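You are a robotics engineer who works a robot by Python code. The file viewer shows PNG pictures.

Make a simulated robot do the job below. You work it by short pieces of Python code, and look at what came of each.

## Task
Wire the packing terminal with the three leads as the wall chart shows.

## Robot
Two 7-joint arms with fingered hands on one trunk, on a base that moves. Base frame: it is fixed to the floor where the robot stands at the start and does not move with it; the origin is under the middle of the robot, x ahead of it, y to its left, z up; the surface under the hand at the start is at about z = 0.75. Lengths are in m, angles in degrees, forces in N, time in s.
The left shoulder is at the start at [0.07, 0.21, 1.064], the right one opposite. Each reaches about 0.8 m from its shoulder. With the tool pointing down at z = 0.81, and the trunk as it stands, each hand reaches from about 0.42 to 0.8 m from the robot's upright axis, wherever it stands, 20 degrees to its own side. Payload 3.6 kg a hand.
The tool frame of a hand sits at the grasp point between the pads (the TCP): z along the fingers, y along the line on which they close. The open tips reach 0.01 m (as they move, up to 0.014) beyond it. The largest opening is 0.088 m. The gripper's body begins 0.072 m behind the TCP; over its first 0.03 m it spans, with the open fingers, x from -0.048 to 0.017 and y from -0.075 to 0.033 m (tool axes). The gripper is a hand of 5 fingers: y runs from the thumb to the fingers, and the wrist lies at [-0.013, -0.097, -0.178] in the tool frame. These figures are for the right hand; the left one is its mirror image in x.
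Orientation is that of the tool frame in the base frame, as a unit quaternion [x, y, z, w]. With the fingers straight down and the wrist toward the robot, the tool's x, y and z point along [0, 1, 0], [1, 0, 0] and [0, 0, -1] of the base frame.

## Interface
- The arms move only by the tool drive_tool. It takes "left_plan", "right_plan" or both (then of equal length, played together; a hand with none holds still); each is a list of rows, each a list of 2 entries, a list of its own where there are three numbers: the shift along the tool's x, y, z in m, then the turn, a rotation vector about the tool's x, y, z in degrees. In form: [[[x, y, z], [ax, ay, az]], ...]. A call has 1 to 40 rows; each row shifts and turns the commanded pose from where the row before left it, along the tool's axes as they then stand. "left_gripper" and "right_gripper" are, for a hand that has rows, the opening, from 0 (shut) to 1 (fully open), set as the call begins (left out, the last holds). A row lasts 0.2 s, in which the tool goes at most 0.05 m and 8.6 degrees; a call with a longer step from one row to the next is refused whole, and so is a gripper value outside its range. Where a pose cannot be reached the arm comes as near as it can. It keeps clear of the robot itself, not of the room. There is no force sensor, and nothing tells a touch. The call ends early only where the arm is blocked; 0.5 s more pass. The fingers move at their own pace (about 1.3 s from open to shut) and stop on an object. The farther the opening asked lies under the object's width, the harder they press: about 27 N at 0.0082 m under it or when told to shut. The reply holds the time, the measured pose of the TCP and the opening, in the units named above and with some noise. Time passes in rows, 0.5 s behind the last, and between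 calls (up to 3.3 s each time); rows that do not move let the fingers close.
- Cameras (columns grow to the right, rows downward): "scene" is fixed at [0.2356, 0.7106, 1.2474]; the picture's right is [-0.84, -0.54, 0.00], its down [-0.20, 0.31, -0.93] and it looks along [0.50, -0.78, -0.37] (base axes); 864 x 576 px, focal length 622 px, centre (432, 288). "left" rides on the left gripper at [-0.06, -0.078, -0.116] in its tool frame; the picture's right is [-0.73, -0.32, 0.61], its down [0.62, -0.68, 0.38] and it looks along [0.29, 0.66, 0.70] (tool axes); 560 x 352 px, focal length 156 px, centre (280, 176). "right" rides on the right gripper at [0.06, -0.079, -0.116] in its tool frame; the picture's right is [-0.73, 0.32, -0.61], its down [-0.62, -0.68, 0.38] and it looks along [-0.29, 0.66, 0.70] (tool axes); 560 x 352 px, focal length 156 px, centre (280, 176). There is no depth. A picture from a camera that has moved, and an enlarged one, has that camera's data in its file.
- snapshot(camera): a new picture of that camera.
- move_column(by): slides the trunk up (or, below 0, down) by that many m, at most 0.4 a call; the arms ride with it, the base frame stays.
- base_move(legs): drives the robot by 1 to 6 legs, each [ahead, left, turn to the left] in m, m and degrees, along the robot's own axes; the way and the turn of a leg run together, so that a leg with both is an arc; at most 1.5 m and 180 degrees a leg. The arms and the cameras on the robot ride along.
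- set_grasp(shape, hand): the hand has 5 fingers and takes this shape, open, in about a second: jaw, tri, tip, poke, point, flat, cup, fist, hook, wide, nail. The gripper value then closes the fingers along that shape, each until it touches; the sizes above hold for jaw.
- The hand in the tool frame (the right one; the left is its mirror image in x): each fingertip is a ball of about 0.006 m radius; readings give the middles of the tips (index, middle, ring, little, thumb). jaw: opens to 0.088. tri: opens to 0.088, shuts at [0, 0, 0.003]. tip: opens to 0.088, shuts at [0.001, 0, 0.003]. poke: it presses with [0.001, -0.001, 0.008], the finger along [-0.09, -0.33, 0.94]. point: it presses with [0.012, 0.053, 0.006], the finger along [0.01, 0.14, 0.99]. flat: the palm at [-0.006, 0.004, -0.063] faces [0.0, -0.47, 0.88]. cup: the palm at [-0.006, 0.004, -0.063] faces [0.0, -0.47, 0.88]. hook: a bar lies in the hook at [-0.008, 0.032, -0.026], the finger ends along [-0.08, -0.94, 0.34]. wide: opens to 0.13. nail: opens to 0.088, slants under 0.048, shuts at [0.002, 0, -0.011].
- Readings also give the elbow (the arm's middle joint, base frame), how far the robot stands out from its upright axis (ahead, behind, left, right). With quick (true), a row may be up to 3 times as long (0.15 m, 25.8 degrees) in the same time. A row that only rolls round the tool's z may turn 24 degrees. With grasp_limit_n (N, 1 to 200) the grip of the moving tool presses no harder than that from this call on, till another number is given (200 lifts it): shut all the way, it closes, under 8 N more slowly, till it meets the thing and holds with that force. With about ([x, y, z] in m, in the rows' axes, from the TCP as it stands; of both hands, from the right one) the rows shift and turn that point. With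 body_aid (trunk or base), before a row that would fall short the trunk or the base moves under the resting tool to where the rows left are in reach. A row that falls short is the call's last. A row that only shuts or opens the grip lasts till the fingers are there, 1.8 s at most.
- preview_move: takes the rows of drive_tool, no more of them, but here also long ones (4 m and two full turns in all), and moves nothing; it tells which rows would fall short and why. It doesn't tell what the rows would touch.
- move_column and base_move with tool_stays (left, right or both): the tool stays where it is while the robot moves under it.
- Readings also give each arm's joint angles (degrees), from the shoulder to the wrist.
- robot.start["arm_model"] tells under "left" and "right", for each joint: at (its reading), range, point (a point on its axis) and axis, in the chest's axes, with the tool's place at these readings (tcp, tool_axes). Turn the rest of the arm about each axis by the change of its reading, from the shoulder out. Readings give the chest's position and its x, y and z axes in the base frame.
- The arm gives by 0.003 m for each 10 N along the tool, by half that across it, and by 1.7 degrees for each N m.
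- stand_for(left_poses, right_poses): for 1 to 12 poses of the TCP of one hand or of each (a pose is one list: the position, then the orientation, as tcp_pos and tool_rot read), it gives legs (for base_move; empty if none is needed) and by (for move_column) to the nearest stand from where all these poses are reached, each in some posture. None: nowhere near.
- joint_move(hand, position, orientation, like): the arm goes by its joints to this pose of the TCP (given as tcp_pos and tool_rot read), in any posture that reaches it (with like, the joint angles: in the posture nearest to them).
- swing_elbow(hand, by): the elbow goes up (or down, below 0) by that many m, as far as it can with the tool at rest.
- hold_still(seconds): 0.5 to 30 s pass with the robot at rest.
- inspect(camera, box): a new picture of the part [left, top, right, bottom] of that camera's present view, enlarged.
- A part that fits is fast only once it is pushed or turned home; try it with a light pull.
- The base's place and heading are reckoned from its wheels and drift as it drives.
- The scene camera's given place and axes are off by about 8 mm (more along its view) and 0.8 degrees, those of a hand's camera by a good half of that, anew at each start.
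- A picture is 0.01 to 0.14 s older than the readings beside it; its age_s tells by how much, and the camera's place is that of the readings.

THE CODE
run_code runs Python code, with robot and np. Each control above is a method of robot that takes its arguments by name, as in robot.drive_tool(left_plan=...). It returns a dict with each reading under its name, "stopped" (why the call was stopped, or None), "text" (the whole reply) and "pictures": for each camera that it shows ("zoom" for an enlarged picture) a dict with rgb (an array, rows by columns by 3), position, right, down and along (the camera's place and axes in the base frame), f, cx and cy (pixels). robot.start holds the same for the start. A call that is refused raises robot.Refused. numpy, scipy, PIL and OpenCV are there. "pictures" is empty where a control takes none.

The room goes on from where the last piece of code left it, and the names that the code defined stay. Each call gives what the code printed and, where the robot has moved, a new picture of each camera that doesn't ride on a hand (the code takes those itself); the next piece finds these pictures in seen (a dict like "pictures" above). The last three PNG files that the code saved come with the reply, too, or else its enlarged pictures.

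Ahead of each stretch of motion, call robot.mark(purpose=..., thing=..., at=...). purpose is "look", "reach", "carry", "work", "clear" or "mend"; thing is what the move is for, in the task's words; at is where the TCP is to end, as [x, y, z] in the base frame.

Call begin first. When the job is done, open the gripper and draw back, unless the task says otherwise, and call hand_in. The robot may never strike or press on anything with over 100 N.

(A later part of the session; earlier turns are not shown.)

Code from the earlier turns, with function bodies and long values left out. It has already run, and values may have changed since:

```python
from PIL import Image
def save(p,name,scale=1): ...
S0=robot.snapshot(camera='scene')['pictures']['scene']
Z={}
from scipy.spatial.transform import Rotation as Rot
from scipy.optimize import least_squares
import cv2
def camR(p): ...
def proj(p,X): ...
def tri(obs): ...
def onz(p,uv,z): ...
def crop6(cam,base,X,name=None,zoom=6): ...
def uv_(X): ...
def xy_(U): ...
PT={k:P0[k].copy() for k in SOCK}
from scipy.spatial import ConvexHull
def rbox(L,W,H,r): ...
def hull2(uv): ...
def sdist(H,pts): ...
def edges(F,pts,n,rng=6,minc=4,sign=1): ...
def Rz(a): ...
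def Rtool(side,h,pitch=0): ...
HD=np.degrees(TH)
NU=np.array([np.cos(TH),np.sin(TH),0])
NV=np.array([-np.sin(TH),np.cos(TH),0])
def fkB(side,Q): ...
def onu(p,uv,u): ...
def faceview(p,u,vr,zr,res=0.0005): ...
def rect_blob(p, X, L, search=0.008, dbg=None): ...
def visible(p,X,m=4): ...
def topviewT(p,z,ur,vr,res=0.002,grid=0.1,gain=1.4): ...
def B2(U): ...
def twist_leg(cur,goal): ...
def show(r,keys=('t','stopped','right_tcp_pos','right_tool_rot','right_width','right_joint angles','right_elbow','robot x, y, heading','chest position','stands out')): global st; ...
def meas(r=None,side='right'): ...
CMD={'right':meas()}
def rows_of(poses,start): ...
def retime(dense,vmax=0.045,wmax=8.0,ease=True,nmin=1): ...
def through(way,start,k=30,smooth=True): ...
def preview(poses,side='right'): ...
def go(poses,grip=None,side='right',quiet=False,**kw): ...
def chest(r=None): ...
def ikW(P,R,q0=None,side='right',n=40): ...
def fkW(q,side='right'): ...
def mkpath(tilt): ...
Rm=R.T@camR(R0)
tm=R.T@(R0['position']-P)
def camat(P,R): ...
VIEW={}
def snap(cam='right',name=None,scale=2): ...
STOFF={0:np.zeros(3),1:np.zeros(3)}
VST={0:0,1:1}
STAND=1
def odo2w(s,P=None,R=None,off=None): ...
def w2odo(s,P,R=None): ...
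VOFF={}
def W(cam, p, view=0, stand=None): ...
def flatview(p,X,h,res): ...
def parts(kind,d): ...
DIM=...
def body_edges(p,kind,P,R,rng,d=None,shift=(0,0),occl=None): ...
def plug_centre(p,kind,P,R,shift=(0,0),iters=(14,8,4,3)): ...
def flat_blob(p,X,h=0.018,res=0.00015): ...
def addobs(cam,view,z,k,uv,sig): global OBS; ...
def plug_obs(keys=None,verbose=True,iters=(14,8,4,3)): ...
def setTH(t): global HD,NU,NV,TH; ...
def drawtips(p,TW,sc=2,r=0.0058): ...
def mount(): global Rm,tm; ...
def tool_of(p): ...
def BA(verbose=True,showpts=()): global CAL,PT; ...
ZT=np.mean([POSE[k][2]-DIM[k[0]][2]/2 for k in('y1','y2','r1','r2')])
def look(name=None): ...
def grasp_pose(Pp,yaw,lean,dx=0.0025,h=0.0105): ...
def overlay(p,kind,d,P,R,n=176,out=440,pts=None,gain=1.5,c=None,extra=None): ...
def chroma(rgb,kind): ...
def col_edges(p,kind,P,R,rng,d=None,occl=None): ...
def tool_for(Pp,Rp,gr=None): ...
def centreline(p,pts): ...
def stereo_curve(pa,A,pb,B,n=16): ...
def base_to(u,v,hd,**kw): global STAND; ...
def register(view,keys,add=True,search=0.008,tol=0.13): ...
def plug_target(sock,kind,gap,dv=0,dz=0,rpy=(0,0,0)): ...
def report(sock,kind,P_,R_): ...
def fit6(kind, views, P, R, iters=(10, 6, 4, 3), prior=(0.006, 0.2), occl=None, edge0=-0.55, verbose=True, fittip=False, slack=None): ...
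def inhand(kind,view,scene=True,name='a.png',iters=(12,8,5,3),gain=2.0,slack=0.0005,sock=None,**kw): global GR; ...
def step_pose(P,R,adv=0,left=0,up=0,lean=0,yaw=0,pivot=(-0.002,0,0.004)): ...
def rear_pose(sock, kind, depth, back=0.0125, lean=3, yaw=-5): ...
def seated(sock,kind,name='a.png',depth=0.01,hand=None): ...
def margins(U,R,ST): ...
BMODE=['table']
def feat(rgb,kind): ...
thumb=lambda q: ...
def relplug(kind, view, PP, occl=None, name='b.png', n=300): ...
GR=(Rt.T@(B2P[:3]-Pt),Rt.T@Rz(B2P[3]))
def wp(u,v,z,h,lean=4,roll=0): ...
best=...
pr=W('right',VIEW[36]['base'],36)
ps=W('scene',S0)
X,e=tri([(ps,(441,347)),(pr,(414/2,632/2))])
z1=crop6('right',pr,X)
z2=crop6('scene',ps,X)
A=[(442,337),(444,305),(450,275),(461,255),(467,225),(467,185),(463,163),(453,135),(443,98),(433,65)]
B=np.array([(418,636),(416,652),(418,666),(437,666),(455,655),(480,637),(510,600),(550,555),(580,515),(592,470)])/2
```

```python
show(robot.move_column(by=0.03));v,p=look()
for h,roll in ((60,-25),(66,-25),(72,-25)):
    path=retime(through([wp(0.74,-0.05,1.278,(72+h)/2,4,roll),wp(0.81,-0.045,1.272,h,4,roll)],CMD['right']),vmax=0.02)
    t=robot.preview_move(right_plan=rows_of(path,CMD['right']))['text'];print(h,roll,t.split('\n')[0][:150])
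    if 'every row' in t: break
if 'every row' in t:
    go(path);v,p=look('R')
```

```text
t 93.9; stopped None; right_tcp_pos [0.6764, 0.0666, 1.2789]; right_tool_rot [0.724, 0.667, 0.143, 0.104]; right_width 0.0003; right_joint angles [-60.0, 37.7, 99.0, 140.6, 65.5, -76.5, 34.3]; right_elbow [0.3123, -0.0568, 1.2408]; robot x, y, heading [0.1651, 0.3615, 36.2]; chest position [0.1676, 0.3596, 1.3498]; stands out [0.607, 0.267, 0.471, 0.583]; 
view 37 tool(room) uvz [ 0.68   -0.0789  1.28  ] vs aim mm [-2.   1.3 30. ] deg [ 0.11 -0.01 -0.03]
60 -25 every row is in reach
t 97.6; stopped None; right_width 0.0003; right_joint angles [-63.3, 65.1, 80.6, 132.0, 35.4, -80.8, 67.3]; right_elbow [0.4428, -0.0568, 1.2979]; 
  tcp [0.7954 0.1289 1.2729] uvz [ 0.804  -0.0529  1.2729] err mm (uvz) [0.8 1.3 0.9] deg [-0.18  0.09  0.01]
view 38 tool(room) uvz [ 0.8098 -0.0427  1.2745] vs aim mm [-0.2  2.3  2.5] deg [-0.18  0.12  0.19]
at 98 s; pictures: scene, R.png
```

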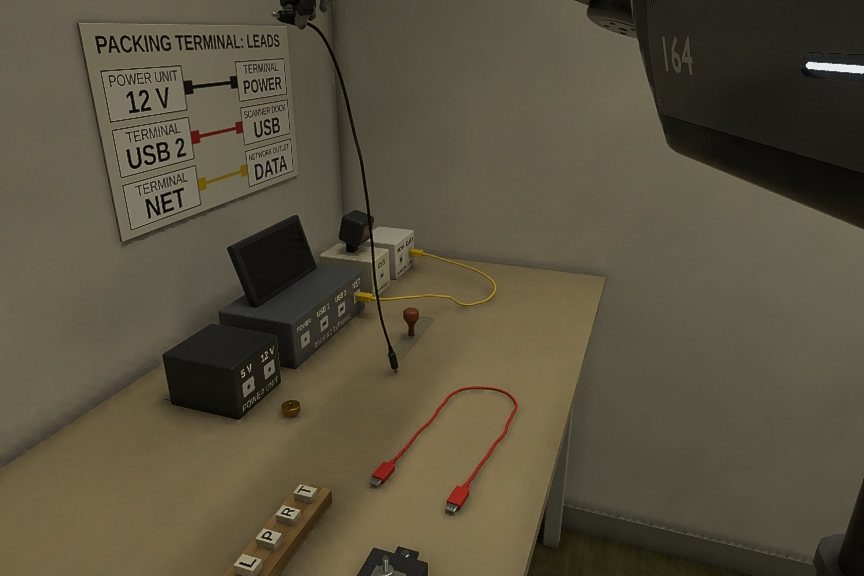

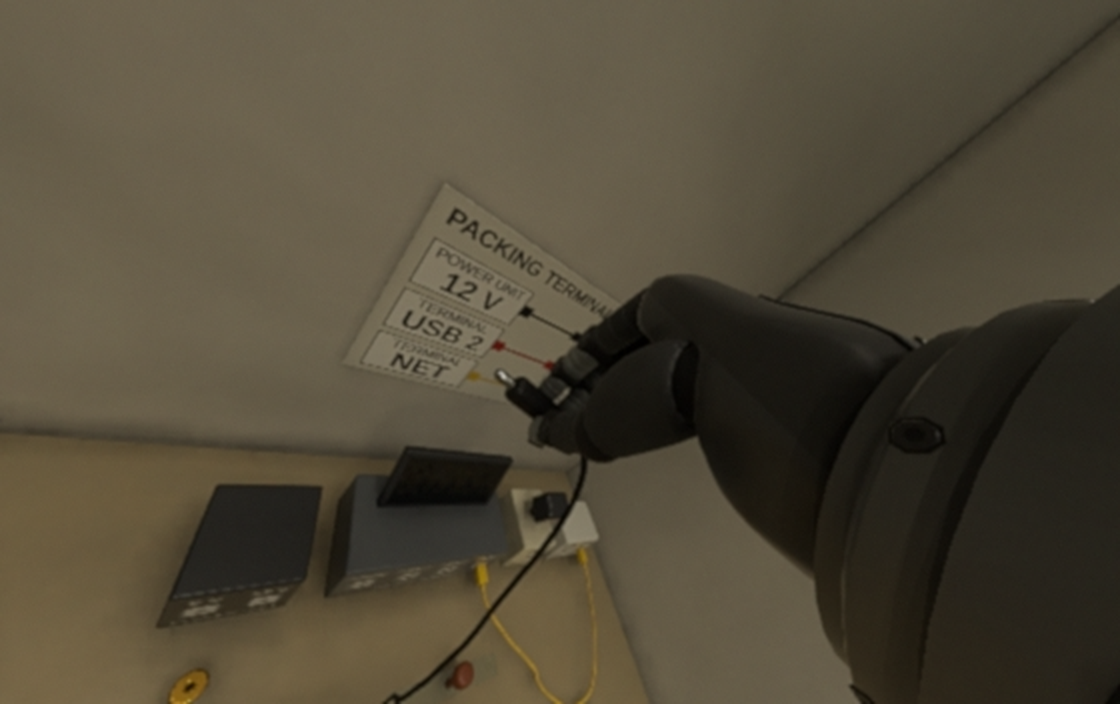

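```python
ps=W('scene',S0);print('tip ray at table',uv_(onz(ps,(396,373),ZT)))
z2=robot.inspect(camera='scene',box=[324,310,468,406])['pictures']['zoom'];save(z2,'b.png')
p=snap('right');pr=W('right',p,38)
A=[(391,350),(382,322),(376,290),(372,240),(368,200),(360,155),(350,110),(338,65),(325,38)]
B=np.array([(398,699),(425,683),(455,655),(490,612),(520,578),(550,540),(572,505),(583,478),(584,460)])/2
print(stereo_curve(ps,A,pr,B,n=10))
print(GR[0]*1000,Rot.from_matrix(GR[1]@np.diag([1,-1,-1])).as_euler('xyz',degrees=True))
BMODE[0]='lum';P_,R_=inhand('b',38,scene=False,iters=(25,16,10,6,4,3),prior=(0.002,0.25),edge0=-0.3,gain=2.5)
print(GR[0]*1000,Rot.from_matrix(GR[1]@np.diag([1,-1,-1])).as_euler('xyz',degrees=True))
```

```text
tip ray at table [ 0.7362 -0.1447  0.7509]
[[ 0.764  -0.1889  0.7701]
 [ 0.7568 -0.1276  0.9117]
 [ 0.7516 -0.1045  1.0093]
 [ 0.7568 -0.1077  1.0497]
 [ 0.7698 -0.1337  1.0465]
 [ 0.7874 -0.1701  1.0369]
 [ 0.8    -0.1855  1.0646]
 [ 0.7755 -0.0998  1.1684]
 [ 0.7735 -0.0723  1.2204]
 [ 0.785  -0.0837  1.2312]
 [ 0.7966 -0.0856  1.2476]]
[ 9.5736 -0.2132  5.312 ] [ 2.8922 -4.1151 -1.7606]
fit [0.34 2.   2.77] [  7.6 -13.3   4.5] tip [5.5 5.5] med 0.19 [(166, 23)] sd [0.1  0.17 0.25] [2.7 0.4 0.4] slack uvz [-0.  0.  0.]
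in tool mm [10.06 -2.09  2.47] plug uvz [ 0.8139 -0.0333  1.272 ] tip [ 0.8219 -0.011   1.2762] roll,pitch,yaw [-15.2 -10.1  70.2]
[10.0622 -2.0911  2.4744] [10.3974  9.5824 -4.6388]
at 98 s; pictures: b.png, a.png
```

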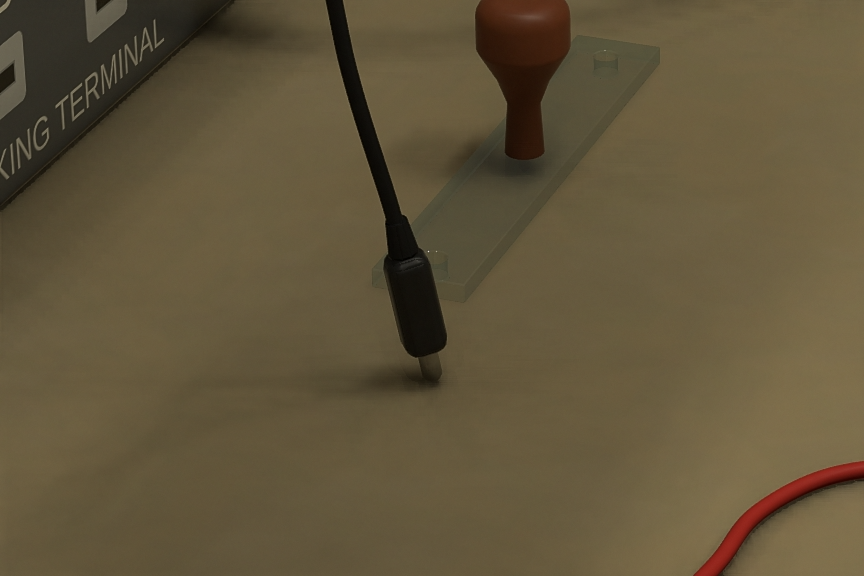

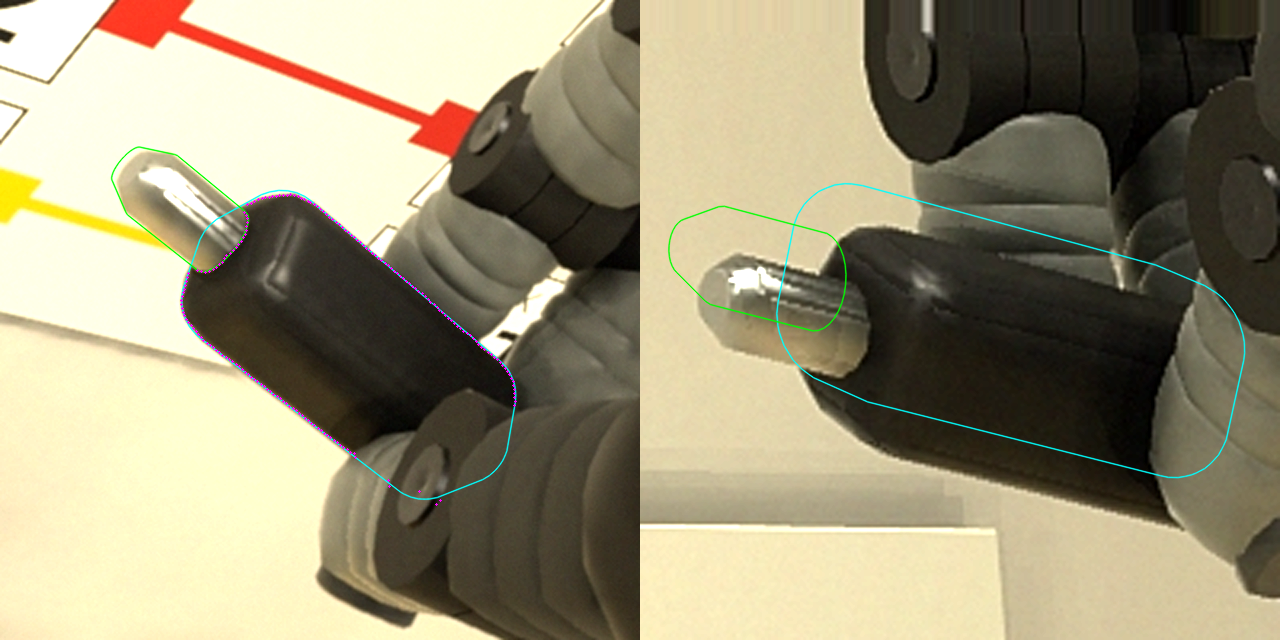

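```python
def plug_target(sock,kind,gap,dv=0,dz=0,rpy=(0,0,0),roll=None):
    Rp=Rz(HD)@Rot.from_euler('xyz',rpy,degrees=True).as_matrix()
    if kind=='b':  # round pin: choose the plug's roll so that the hand has the asked roll
        def hr(a): return (Rp@Rot.from_euler('x',a,degrees=True).as_matrix()@GR[1].T)[2,1]
        a=min(np.arange(-60,60,0.25),key=lambda a:abs(hr(a)+np.sin(np.radians(roll or 0))));Rp=Rp@Rot.from_euler('x',a,degrees=True).as_matrix()
    tip=PT[sock]-NU*gap+NV*dv+[0,0,dz];Pp=tip-Rp[:,0]*(DIM[kind][0]/2+DIM[kind][4])
    return w2odo(STAND,*tool_for(Pp,Rp))
Pe,Re=plug_target('12V','b',0.06,dz=0.025,roll=-8);print(uv_(Pe),uv_(Re[:,2]))
w1=[wp(0.70,-0.10,1.268,68,4,-25),wp(0.67,-0.095,1.13,66,4,-15),wp(0.70,-0.06,1.0,45,0,-10)]
w2=[wp(0.76,-0.035,0.89,15,-5,-8),(Pe,Re)]
preview(retime(through(w1+w2+[plug_target('12V','b',0.005,roll=-8),plug_target('12V','b',-0.016,roll=-8)],CMD['right']),vmax=0.04))
path=retime(through(w1,CMD['right']),vmax=0.04);t=preview(path)
if 'every row' in t:
    go(path);v,p=look('R')
```

```text
[ 0.7892 -0.0375  0.8201] [-0.1673 -0.1215 -0.9784]
20 rows: right hand would fall short: row 19, 20 (row 19: the arm is stretched; short by 0.03 m and 0.0 degrees; the last pose is in reach with the trunk moved by -0.2 m; with body_aid the robot looks for a place from which the rows are in reach)
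right fingertips at the last pose, as now bent (base frame): [[0.86, 0.145, 0.788], [0.846, 0.145, 0.791], [0.832, 0.149, 0.797], [0.82, 0.151, 0.808], [0.852, 0.165, 0.787]]
12 rows: every row is in reach
right fingertips at the last pose, as now bent (base frame): [[0.704, 0.086, 0.994], [0.695, 0.075, 0.995], [0.683, 0.066, 0.998], [0.673, 0.057, 1.007], [0.684, 0.093, 0.991]]
t 101.5; stopped None; right_width 0.0003; right_joint angles [-32.0, 16.3, 38.7, 128.1, -2.8, -75.7, 49.6]; right_elbow [0.3012, 0.0693, 1.0953]; 
  tcp [0.6913 0.0857 0.9975] uvz [ 0.6929 -0.0716  0.9975] err mm (uvz) [-0.2 -3.2 -2.5] deg [ 0.09 -0.08  0.05]
view 39 tool(room) uvz [ 0.7004 -0.0628  0.9973] vs aim mm [ 0.4 -2.8 -2.7] deg [ 0.01 -0.1  -0.01]
at 101 s; pictures: scene, R.png
```

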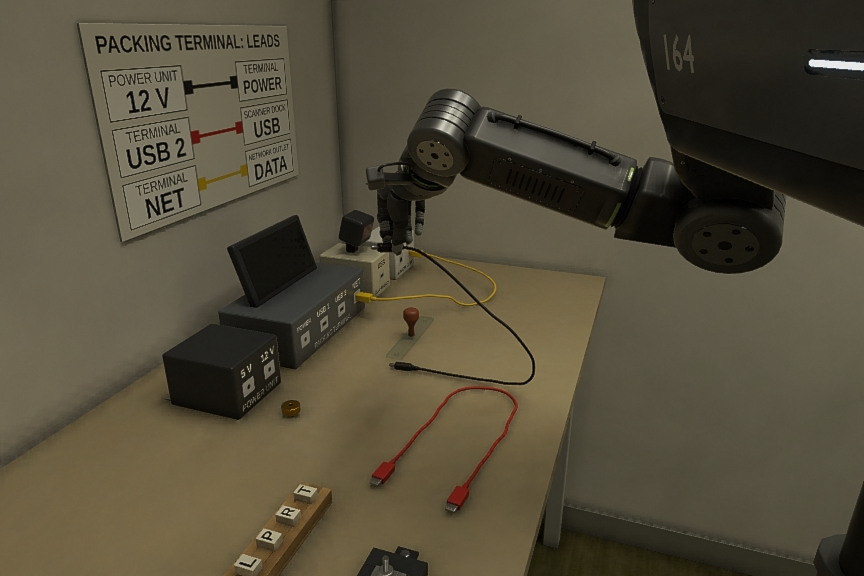

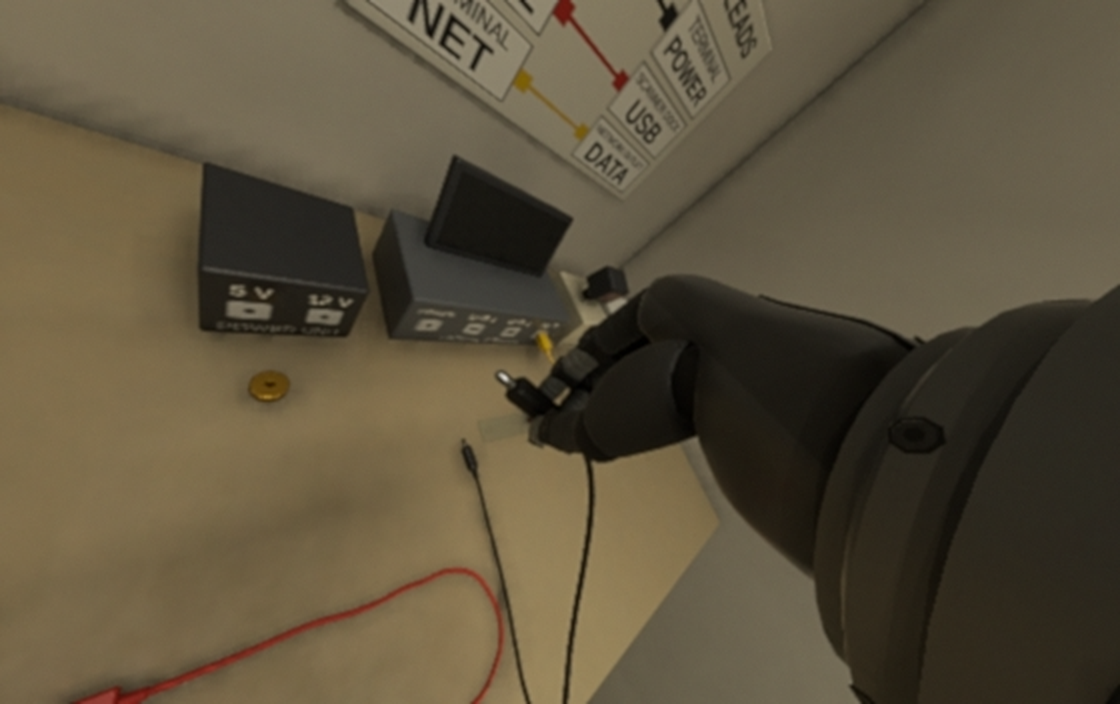

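```python
register(39,['5V','12V','POWER','USB1','cD','cS','cN'])
P_,R_=inhand('b',39,scene=True,iters=(12,8,5,3),prior=(0.002,0.1),edge0=-0.3,gain=2.5,slack=0.001)
print(GR[0]*1000,Rot.from_matrix(GR[1]@np.diag([1,-1,-1])).as_euler('xyz',degrees=True))
for roll in (0,-10,-20):
    Pf,Rf=plug_target('12V','b',-0.017,roll=roll);out=[]
    for dz in (0,0.05,0.1,0.15,0.2):
        q,e,m,pts=ikW(Pf+[0,0,dz],Rf);out.append((dz,round(e,3),round(m),round(q[3]),round(q[5]),round(pts[3][2]-dz,2)))
    print(roll,out)
```

```text
5V [0.1 0.4] 1.0 | 12V [0.3 0.3] 0.98 | POWER [ 0.6 -0.1] 0.95 | USB1 [ 0.6 -0.1] 0.91 | cD [-0.3 -0.8] 0.96 | cS [-0.4 -0.8] 0.95 | cN None | 
fit [-0.22  1.62  0.13] [-14.2  -1.2   1.2] tip [5.5 5.5] med 0.31 [(164, 24), (108, 17)] sd [0.43 0.79 0.23] [1.6 0.3 0.3] slack uvz [ 0.88 -0.14  0.89]
in tool mm [ 9.65 -3.63  2.09] plug uvz [ 0.7049 -0.0537  0.9947] tip [ 0.7193 -0.0349  0.9987] roll,pitch,yaw [-14.2  -9.7  52.6]
[ 9.6467 -3.6328  2.0941] [-4.0472 10.8028 -5.8331]
0 [(0, np.float64(0.047), 0, 2, -66, np.float64(1.18)), (0.05, np.float64(0.017), 7, 22, -74, np.float64(1.11)), (0.1, np.float64(0.0), 12, 35, -69, np.float64(1.09)), (0.15, np.float64(0.0), 16, 50, -65, np.float64(1.07)), (0.2, np.float64(0.0), 17, 60, -64, np.float64(1.06))]
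-10 [(0, np.float64(0.055), 5, 22, -76, np.float64(1.14)), (0.05, np.float64(0.024), 4, 22, -77, np.float64(1.11)), (0.1, np.float64(0.0), 9, 29, -72, np.float64(1.08)), (0.15, np.float64(0.0), 14, 48, -67, np.float64(1.05)), (0.2, np.float64(0.0), 16, 59, -65, np.float64(1.03))]
-20 [(0, np.float64(0.067), 2, 22, -79, np.float64(1.13)), (0.05, np.float64(0.035), 1, 22, -80, np.float64(1.1)), (0.1, np.float64(0.002), 2, 11, -79, np.float64(1.09)), (0.15, np.float64(0.0), 11, 43, -70, np.float64(1.04)), (0.2, np.float64(0.0), 14, 55, -67, np.float64(1.01))]
at 101 s; pictures: a.png
```

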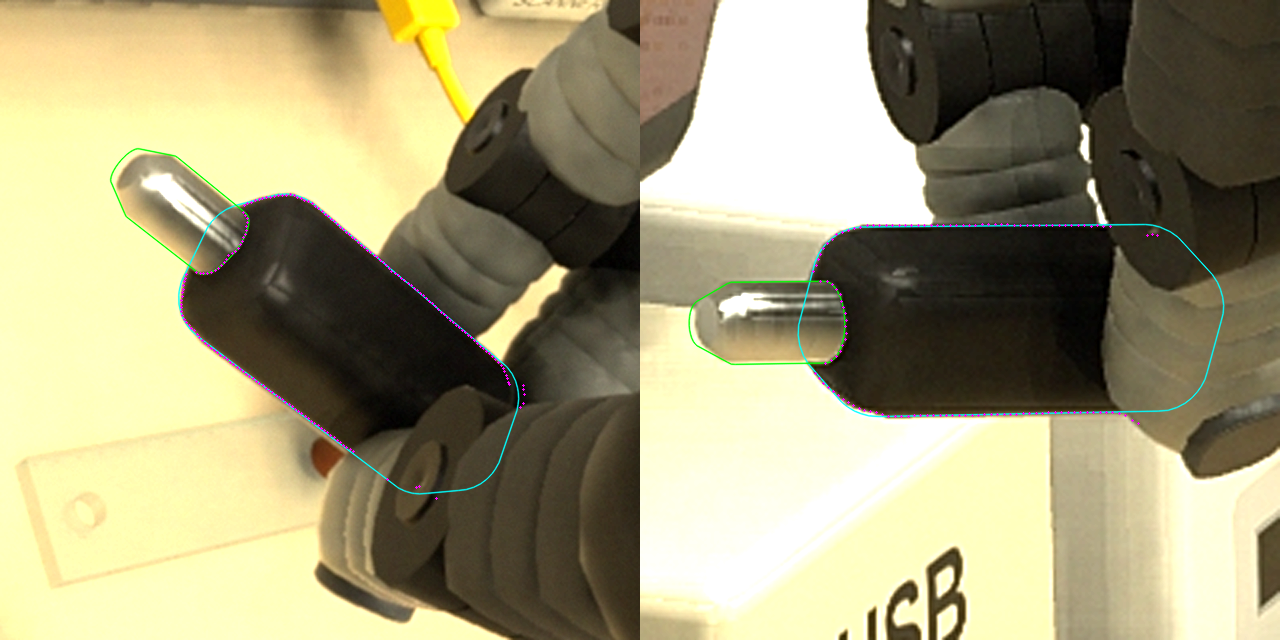

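```python
path=retime(through([wp(0.775,-0.04,0.965,22,0,-8)],CMD['right']),vmax=0.035);t=preview(path)
if 'every row' in t:
    go(path);show(robot.move_column(by=-0.14));v,p=look();register(v,['5V','12V','POWER']);s=BA(verbose=False)
    P_,R_=inhand('b',v,iters=(12,8,5,3),prior=(0.002,0.1),edge0=-0.3,gain=2.5,slack=0.001,name='b.png')
    Pe,Re=plug_target('12V','b',0.008,roll=0)
    path=retime(through([(Pe-NU*0.025+[0,0,0.006],Re),(Pe,Re)],CMD['right']),vmax=0.022);t=preview(path+[(Pe+NU*0.024,Re)])
    if 'every row' in t:
        go(path);v,p=look('R');P_,R_=inhand('b',v,iters=(12,8,5,3),prior=(0.002,0.1),edge0=-0.3,gain=3,slack=0.0007,sock='12V')
```

```text
5 rows: every row is in reach
right fingertips at the last pose, as now bent (base frame): [[0.77, 0.12, 0.961], [0.758, 0.113, 0.962], [0.743, 0.109, 0.965], [0.731, 0.105, 0.975], [0.755, 0.133, 0.96]]
t 102.9; stopped None; right_width 0.0003; right_joint angles [5.2, 0.3, 41.1, 108.1, -36.4, -80.8, 45.7]; right_elbow [0.3983, 0.2453, 1.0461]; 
  tcp [0.7588 0.1265 0.9677] uvz [ 0.7678 -0.047   0.9677] err mm (uvz) [-0.4  1.9  2.7] deg [-0.06  0.06 -0.17]
t 105.2; stopped None; right_tcp_pos [0.7575, 0.1245, 0.8274]; right_tool_rot [0.952, 0.297, 0.022, 0.068]; right_width 0.0003; right_joint angles [5.3, 0.0, 41.3, 108.0, -36.6, -80.4, 45.5]; right_elbow [0.3955, 0.2465, 0.9102]; robot x, y, heading [0.1651, 0.3615, 36.2]; chest position [0.1678, 0.361, 1.2119]; stands out [0.606, 0.267, 0.473, 0.578]; 
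view 40 tool(room) uvz [ 0.774  -0.0393  0.8287] vs aim mm [  -0.9    0.7 -136.3] deg [-0.06 -0.06  0.06]
5V [ 0.5 -0.3] 1.03 | 12V [ 0.7 -0.3] 1.02 | POWER [ 1.1 -0.3] 1.01 | 
fit [-0.68 -0.51 -0.32] [ 3.7 -2.   1.6] tip [5.5 5.5] med 0.3 [(163, 25), (88, 0)] sd [0.1 0.7 0.6] [1.8 0.4 0.3] slack uvz [ 1.63 -0.25  1.15]
in tool mm [ 9.09 -3.04  2.5 ] plug uvz [ 0.7813 -0.0338  0.8258] tip [ 0.8013 -0.0216  0.8306] roll,pitch,yaw [ -8.8 -11.6  31.3]
8 rows: every row is in reach
right fingertips at the last pose, as now bent (base frame): [[0.859, 0.147, 0.788], [0.845, 0.147, 0.792], [0.832, 0.151, 0.799], [0.821, 0.152, 0.812], [0.852, 0.167, 0.79]]
t 107.0; stopped None; right_width 0.0003; right_joint angles [51.4, 4.4, 74.2, 56.3, -87.3, -78.1, 65.9]; right_elbow [0.5738, 0.3318, 1.0271]; 
  tcp [0.8288 0.1505 0.7931] uvz [ 0.8414 -0.0396  0.7931] err mm (uvz) [-1.2 -0.5 -2. ] deg [ 0.07  0.37 -0.49]
view 41 tool(room) uvz [ 0.8477 -0.0295  0.7938] vs aim mm [-1.4  0.3 -1.3] deg [ 0.2   0.34 -0.41]
fit [-2.18 -1.72 -0.71] [-3.9  0.7  0.9] tip [5.5 5.5] med 0.39 [(51, 0), (64, 0)] sd [0.37 0.51 0.34] [3.1 0.8 0.9] slack uvz [ 0.17 -0.22  0.03]
in tool mm [ 7.36 -1.08  3.66] plug uvz [ 0.8541 -0.0292  0.7885] tip [ 0.8781 -0.029   0.7881] roll,pitch,yaw [-2.7  1.1  0.5]
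tip - socket (u,v,z) mm [-11.59  -1.23  -2.55]
at 107 s; pictures: scene, b.png, R.png, a.png
```

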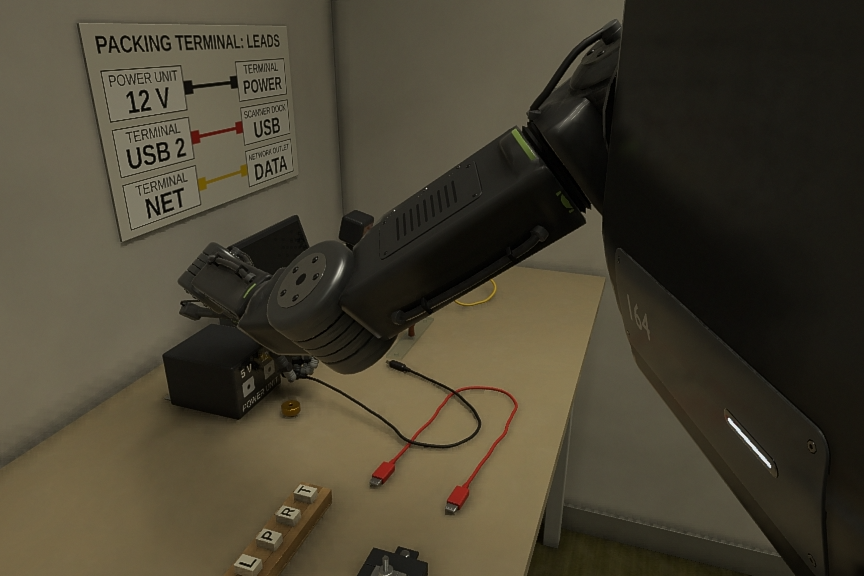

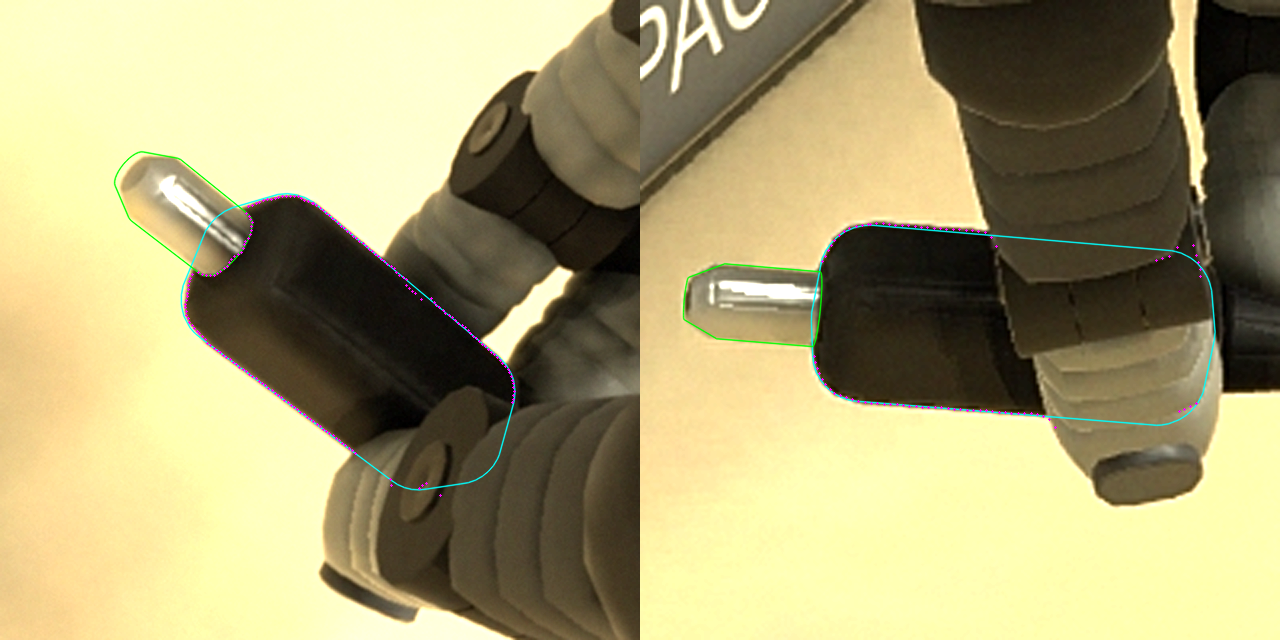

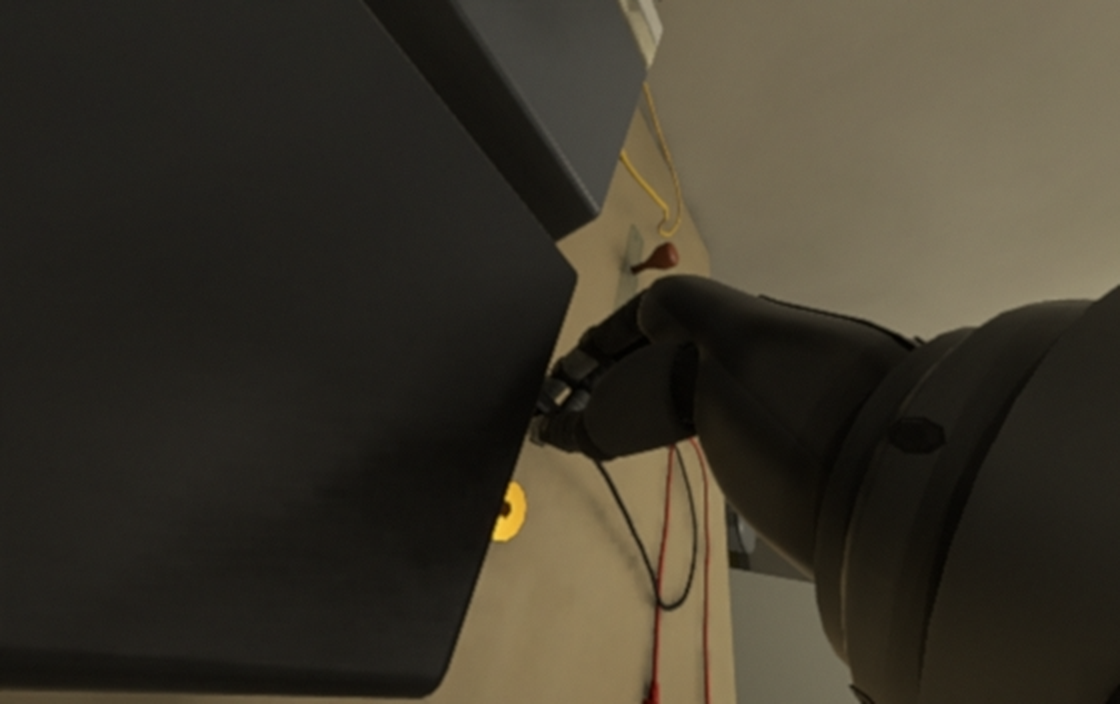

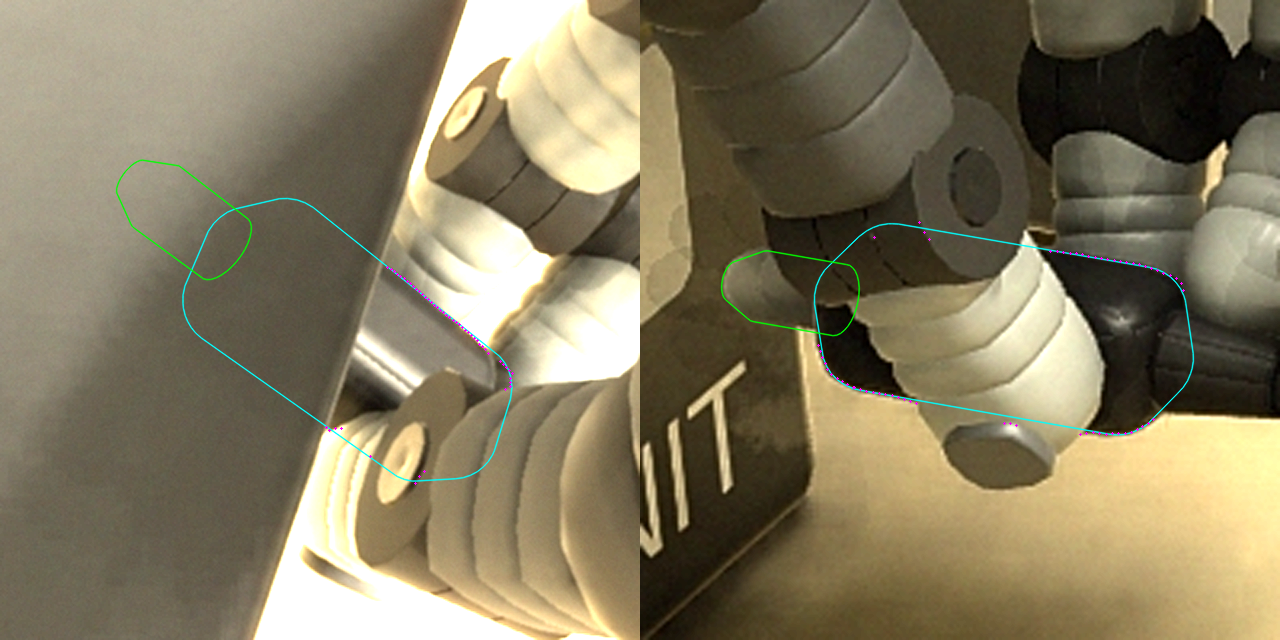

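```python
import types
_src_vsig=[.0007]*3+[.0012]*3
BA.__code__=BA.__code__.replace(co_consts=tuple(.0007 if (isinstance(c,float) and c==.00025) else .0012 if (isinstance(c,float) and c==.0006) else c for c in BA.__code__.co_consts))
s=BA(showpts=['12V','POWER','USB2','USB'])
for k in ('y1','y2','r1','r2'): print(k,PT[k][2]-DIM[k[0]][2]/2)
HANDPOLY=np.array([(235,180),(265,176),(280,160),(315,132),(380,138),(560,130),(560,352),(400,352),(345,240),(300,250),(255,240),(235,205)],np.int32)
def nothand(p,pts):
    b=(pts-[p['cx'],p['cy']])/p['f']*156+[280,176];return np.array([cv2.pointPolygonTest(HANDPOLY,(float(a),float(c)),False)<0 for a,c in b])
def boxpts(b):  # u0,u1,v0,v1,top,r (against the 12V socket)
    o=uv_(PT['12V']);lo=np.array([b[0],b[2],-0.06])+o;hi=np.array([b[1],b[3],b[4]])+o
    U=rbox(*(hi-lo),b[5])+(hi+lo)/2;return U@Rz(HD).T
def boxedges(p,b,rng,hand=True,step=3,zmin=-0.03):
    X=boxpts(b);q=(X-p['position'])@camR(p);assert (q[:,2]>0).any()
    X=X[q[:,2]>0.004];uv=proj(p,X);h=ConvexHull(uv).vertices;V=X[h];H,W_=p['rgb'].shape[:2];pts=[];ns=[];X3=[]
    for a,c in zip(V,np.roll(V,-1,0)):
        if np.linalg.norm(a-c)<0.02 or max(a[2],c[2])<PT['12V'][2]: continue
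        t=np.linspace(0.03,0.97,150)[:,None];S=a*(1-t)+c*t;S=S[S[:,2]>PT['12V'][2]+zmin];q=proj(p,S)
        d=proj(p,c)-proj(p,a);n=np.array([d[1],-d[0]])/np.linalg.norm(d);m=(q[:,0]>8)&(q[:,1]>8)&(q[:,0]<W_-8)&(q[:,1]<H-8)
        pts.append(q[m]);ns.append(np.tile(n,(m.sum(),1)))
    pts=np.vstack(pts);ns=np.vstack(ns)
    if hand and len(pts): m=nothand(p,pts);pts=pts[m];ns=ns[m]
    F=cv2.GaussianBlur(p['rgb'].astype(np.float32).mean(2),(0,0),0.6);e,ok=edges(F,pts,ns,rng,minc=4,sign=0);return e[ok]
def boxhull(p,b):
    X=boxpts(b);X=X[((X-p['position'])@camR(p))[:,2]>0.004];return hull2(proj(p,X))
def drawbox(p,b,e=None,sc=1,gain=1.8):
    im=np.ascontiguousarray(cv2.resize(np.clip(p['rgb']*gain,0,255).astype(np.uint8),None,fx=sc,fy=sc,interpolation=cv2.INTER_CUBIC))
    cv2.polylines(im,[np.round((np.clip(boxhull(p,b),-2e4,2e4)*sc-.5)*16).astype(np.int32)],True,(0,255,0),1,cv2.LINE_AA,4)
    for q in (e if e is not None else []): cv2.circle(im,tuple(np.round(q*sc-.5).astype(int)),1,(255,0,255),-1)
    return im
BOX={'pu':np.array([0,0.12,-0.029,0.079,0.04,0.003])}
vs=[W('scene',Z['z0']),W('right',Z['r_a'],0),W('left',Z['l_a'],0),W('right',VIEW[39]['base'],39),W('right',VIEW[40]['base'],40),W('right',VIEW[34]['base'],34)]
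T=[cv2.resize(drawbox(p,BOX['pu']),(560,352)) for p in vs];Image.fromarray(np.vstack([np.hstack(T[:3]),np.hstack(T[3:])])).save('a.png')
```

```text
scene [ -4.1  -2.5 -13.3] [-0.63  0.06  0.03] sd [2.1 1.  1.8] [0.05 0.11 0.08]
left [-0.4 -1.4 -4. ] [-0.35  0.21  0.04] sd [1.4 1.3 1.2] [0.12 0.11 0.1 ]
right [1.9 1.7 3.4] [ 0.19 -0.33  0.17] sd [0.5 0.5 0.6] [0.07 0.07 0.07]
TH 12.980870557732436 rms 0.14799783702877412 [] tips [ 0.2  0.1 -0.6 -0.3  0.1 -0.5]
stands {0: [0.0, 0.0, 0.0], 1: [2.19, 5.48, 0.08], 2: [2.79, 4.65, 0.07], 3: [5.04, -0.31, 0.4], 4: [2.66, 3.5, 0.58], 5: [2.71, 5.98, 0.41]}
views {('right', 35): [-0.22, 0.03, 0.31, -0.02, -0.06, 0.03], ('right', 39): [0.19, 0.03, -0.47, 0.03, 0.01, -0.03], ('right', 40): [0.36, -0.43, -0.08, -0.0, 0.01, 0.02]}
12V [0.8733 0.1731 0.791 ] [ 0.8899 -0.0275  0.791 ] sd [1.3 1.3 0.5]
POWER [0.8967 0.0718 0.791 ] [ 0.8899 -0.1315  0.791 ] sd [1.2 1.3 0.5]
USB2 [ 0.9252 -0.052   0.791 ] [ 0.8899 -0.2585  0.791 ] sd [1.2 1.3 0.5]
USB [ 0.9652 -0.2255  0.791 ] [ 0.8899 -0.4366  0.791 ] sd [1.3 1.3 0.6]
y1 0.7510162681778467
y2 0.7509488858128028
r1 0.7509630279665382
r2 0.7509943968212456
at 107 s; pictures: a.png
```

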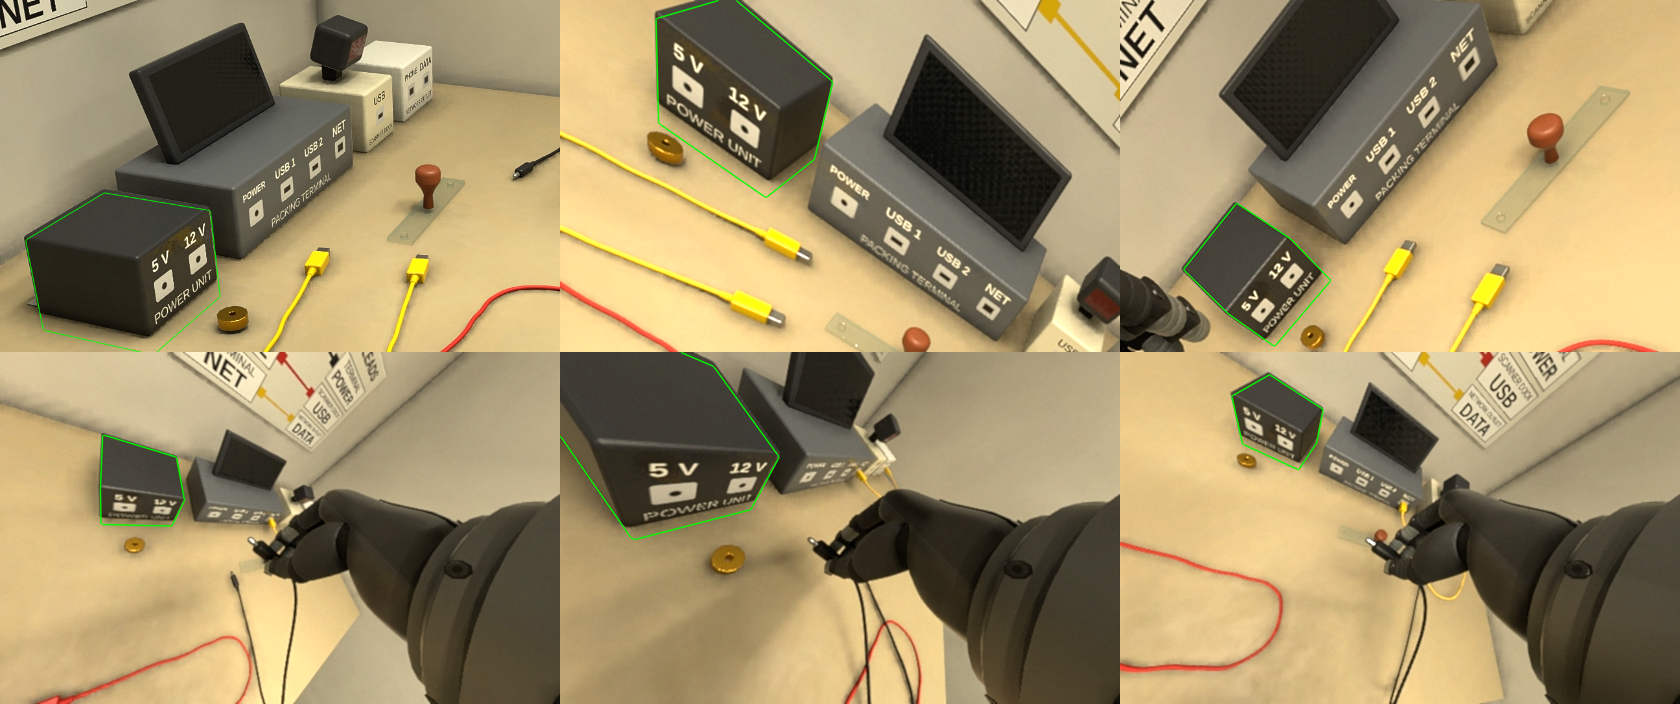

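```python
def fitbox(key,vs,hand,rngs=(5,3,2,2),free=(0,1,2,3,4,5)):
    b=BOX[key].copy()
    for rng in rngs:
        E=[boxedges(p,b,rng*(1 if p['f']>300 else 0.6)+0.5,h) for p,h in zip(vs,hand)];b0=b.copy()
        def res(b): return np.concatenate([sdist(boxhull(p,b),e)*(1 if p['f']>300 else 2) for p,e in zip(vs,E) if len(e)]+[[b[0]/0.00003,(b[5]-0.003)/0.001]])
        s=least_squares(res,b,x_scale=0.001,loss='cauchy',f_scale=0.4);b=s.x
    BOX[key]=b;print(key,np.round(b*1000,2),'med',np.median(np.abs(s.fun)),[len(e) for e in E],'sd',np.round(np.sqrt(np.diag(np.linalg.inv(s.jac.T@s.jac)))*1000,2));return E
vs=vs+[W('scene',Z['s_pu'])];E=fitbox('pu',vs,[0,0,0,1,1,1,0])
def edgefix(view,key,name='b.png',prior=(0.001,0.0012)):
    base=VIEW[view]['base'];VOFF.pop(('right',view),None);ps=[]
    for j in range(2):
        for i in range(2):
            z=robot.inspect(camera='right',box=[40+i*150,j*176,40+i*150+280,j*176+176])['pictures']['zoom'];ps.append(z)
    x=np.zeros(6);keys=[key] if isinstance(key,str) else key
    for rng in (7,4,3):
        VOFF[('right',view)]=x;E=[(z,k,boxedges(W('right',z,view),BOX[k],rng)) for z in ps for k in keys]
        def res(x):
            VOFF[('right',view)]=x;r=np.concatenate([sdist(boxhull(W('right',z,view),BOX[k]),e) for z,k,e in E if len(e)]);r=np.sign(r)*0.5*np.sqrt(np.log1p((r/0.5)**2))
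            return np.concatenate([r*0.6,x/np.repeat(prior,3)])
        s=least_squares(res,x,x_scale=0.001);x=s.x
    VOFF[('right',view)]=x;C=np.linalg.inv(s.jac.T@s.jac)[:3,:3];Rc=Rz(-HD)@camR(base)
    print('edge fix uvz mm',np.round(Rc@x[:3]*1000,2),'deg',np.round(np.degrees(x[3:]),2),'sd',np.round(np.sqrt(np.diag(Rc@C@Rc.T))*1000,2),'med',round(np.median(np.abs(s.fun))/0.6,2))
    T=[drawbox(W('right',z,view),BOX[keys[0]],np.vstack([e for z_,k,e in E if z_ is z])) for z in ps];Image.fromarray(np.vstack([np.hstack(T[:2]),np.hstack(T[2:])])).save(name)
def toolW(view):
    base=VIEW[view]['base'];P,R=odo2w(VST[view],np.array(base['position'],float),camR(base));v=VOFF.get(('right',view))
    if v is not None: P=P+R@v[:3];R=R@Rot.from_rotvec(v[3:]).as_matrix()
    R=R@Rm.T;return P-R@tm,R
edgefix(41,'pu')
def inhand(kind,view,scene=True,name='a.png',iters=(12,8,5,3),gain=2.0,slack=0.0005,sock=None,update=True,**kw):
    global GR
    base=VIEW[view]['base'];Pt,Rt=toolW(view);P_=Pt+Rt@GR[0];R_=Rt@GR[1]
    if 'crops' not in VIEW[view]: VIEW[view]['crops']=(crop6('right',W('right',base,view),P_+R_[:,0]*0.006),crop6('scene',W('scene',S0),P_))
    z1,z2=VIEW[view]['crops'];vs=[W('right',z1,view),W('scene',z2)]
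    P_,R_,data=fit6(kind,vs if scene else vs[:1],P_,R_,iters=iters,slack=slack if scene else None,**kw);gr=(Rt.T@(P_-Pt),Rt.T@R_)
    if update: GR=gr
    tip=P_+R_[:,0]*(DIM[kind][0]/2+DIM[kind][4])
    print('in tool mm',np.round(gr[0]*1000,2),'plug uvz',uv_(P_),'tip',uv_(tip),'roll,pitch,yaw',np.round(Rot.from_matrix(Rz(-HD)@R_).as_euler('xyz',degrees=True),1))
    data=data+[(vs[1],None)]*(2-len(data))
    Image.fromarray(np.hstack([overlay(p,kind,DIM[kind],P_+(fit6.slack if i==0 else 0),R_,n=n,out=640,pts=e,gain=gain) for i,((p,e),n) in enumerate(zip(data,(320,200)))])).save(name)
    if sock: report(sock,kind,P_,R_)
    return P_,R_
kb=dict(prior=(0.002,0.05),edge0=-0.3,gain=2.5)
inhand('b',40,slack=0.0003,**kb);GR40=GR
Pt,Rt=toolW(41);print('by view 40 grip');report('12V','b',Pt+Rt@GR[0],Rt@GR[1])
P_,R_=inhand('b',41,slack=0.0003,sock='12V',**kb)
```

```text
pu [  0.84 119.92 -28.53  80.43  44.52   3.29] med 0.18601777758132698 [522, 365, 672, 672, 261, 522, 111] sd [0.12 0.11 0.06 0.04 0.1  0.24]
edge fix uvz mm [-0.03 -0.1   0.15] deg [-0.    0.    0.01] sd [0.15 0.19 0.13] med 0.08
fit [ 2.01  0.4  -0.58] [ 5.3  0.7 -1.8] tip [5.5 5.5] med 0.44 [(161, 24), (87, 0)] sd [0.1  0.32 0.27] [1.6 0.4 0.3] slack uvz [ 0.6  -0.09  0.65]
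in tool mm [ 9.37 -1.73  3.84] plug uvz [ 0.7822 -0.035   0.8251] tip [ 0.8027 -0.0232  0.8294] roll,pitch,yaw [ -7.3 -10.3  30.1]
by view 40 grip
tip - socket (u,v,z) mm [-9.74 -1.71 -3.69]
fit [-1.86 -0.8   0.42] [-2.5  0.3  0.6] tip [5.5 5.5] med 0.39 [(53, 0), (64, 0)] sd [0.2 0.3 0.2] [1.9 0.8 0.9] slack uvz [ 0.02 -0.02  0.02]
in tool mm [ 7.57 -0.71  3.8 ] plug uvz [ 0.8543 -0.0294  0.7885] tip [ 0.8783 -0.0298  0.7876] roll,pitch,yaw [ 0.1  2.1 -0.8]
tip - socket (u,v,z) mm [-11.6   -2.22  -3.36]
at 107 s; pictures: b.png, a.png
```

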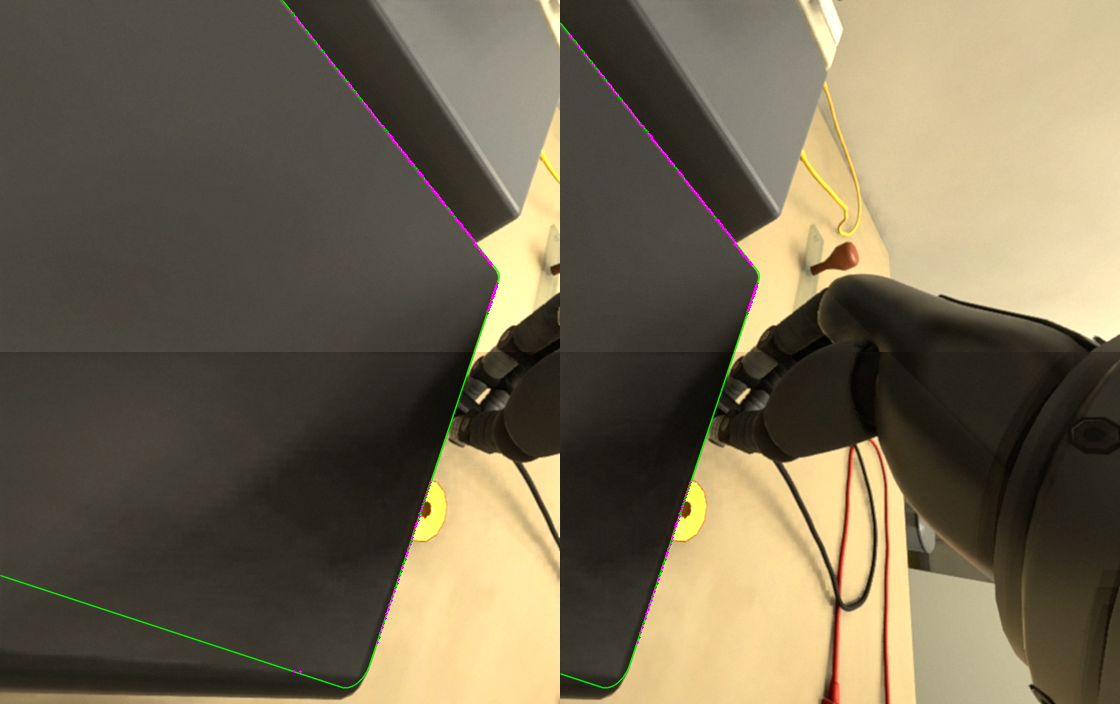

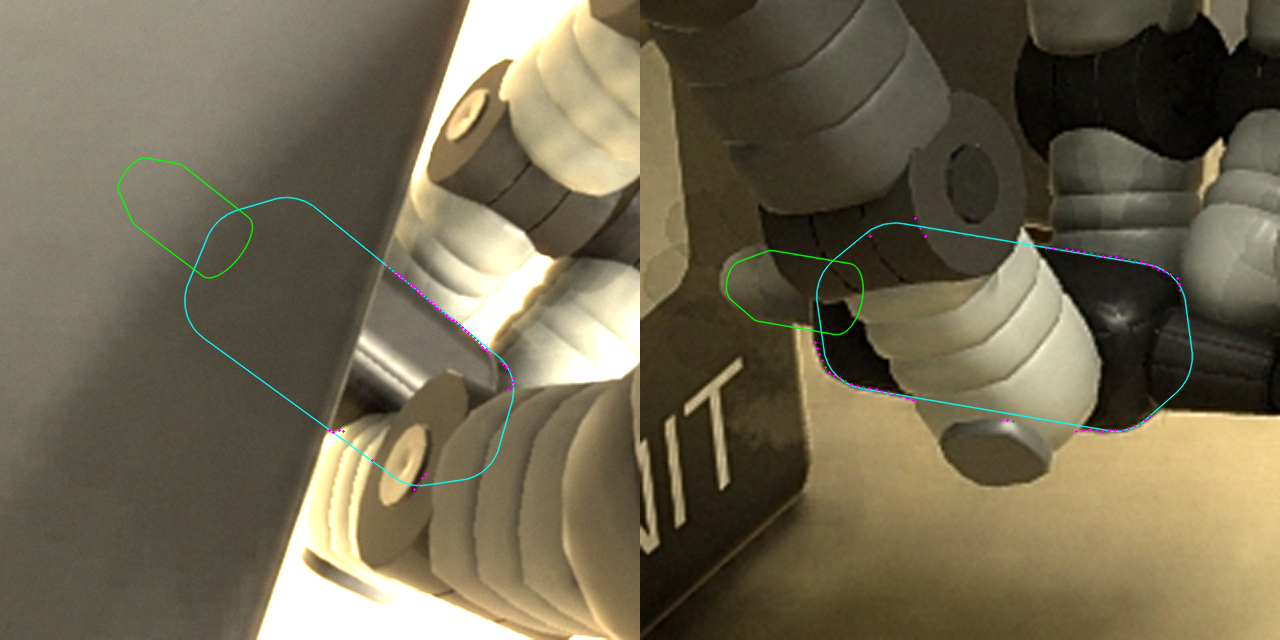

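```python
robot.mark(purpose='work',thing='black lead, push plug into 12 V',at=[0.852,0.16,0.795])
def nudge(du,dv,dz,lean=0,yaw=0,pivot=(0.002,0,0.004),frac=(1,)):
    P,R=CMD['right'];a=np.degrees(STOFF[STAND][2]);nu,nv=Rz(-a)@NU,Rz(-a)@NV;out=[]
    for f in frac:
        f=(f,f) if np.isscalar(f) else f   # (advance, sideways) shares
        Q=Rz(yaw*f[1])@Rot.from_rotvec(-nv*np.radians(lean*f[1])).as_matrix();c=P+R@np.array(pivot)
        out.append((c+Q@(P-c)+nu*du*f[0]+(nv*dv+[0,0,dz])*f[1],Q@R))
    return out
tipT=GR[0]+GR[1][:,0]*0.024
path=nudge(0.009,0.0016,0.003,lean=1.5,pivot=tipT,frac=((0.4,0.8),(0.8,1),(1,1)))
go(path);v,p=look();edgefix(v,'pu');P_,R_=inhand('b',v,slack=0.0003,sock='12V',**kb)
z=VIEW[v]['crops'][1];c=proj(W('scene',z),PT['12V']);Image.fromarray(np.clip(cv2.resize(cv2.getRectSubPix(z['rgb'],(200,160),(c[0]+30,c[1])),None,fx=5,fy=5,interpolation=cv2.INTER_CUBIC)*2.5,0,255).astype(np.uint8)).save('b.png')
```

```text
t 107.9; stopped None; right_width 0.0003; right_joint angles [54.2, 4.5, 77.9, 55.1, -91.0, -75.3, 67.3]; right_elbow [0.5794, 0.3395, 1.0372]; 
  tcp [0.8381 0.1535 0.7968] uvz [ 0.8512 -0.0387  0.7968] err mm (uvz) [ 1.1 -1.5  0.8] deg [ 0.04 -0.15 -0.01]
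view 42 tool(room) uvz [ 0.8578 -0.0285  0.7967] vs aim mm [ 1.2 -1.   0.7] deg [-0.08 -0.28 -0.13]
edge fix uvz mm [ 0.24  0.66 -0.29] deg [-0.    0.01 -0.02] sd [0.16 0.16 0.12] med 0.05
fit [0.15 0.44 0.56] [-1.4 -2.   2.2] tip [5.5 5.5] med 0.27 [(19, 0), (63, 0)] sd [0.23 0.29 0.21] [2.5 0.7 0.8] slack uvz [ 0.03  0.04 -0.05]
in tool mm [ 7.55 -1.17  3.24] plug uvz [ 0.8649 -0.0276  0.7917] tip [ 0.8889 -0.0271  0.7924] roll,pitch,yaw [-1.4 -1.7  1.4]
tip - socket (u,v,z) mm [-0.96  0.48  1.45]
at 108 s; pictures: scene, a.png, b.png
```

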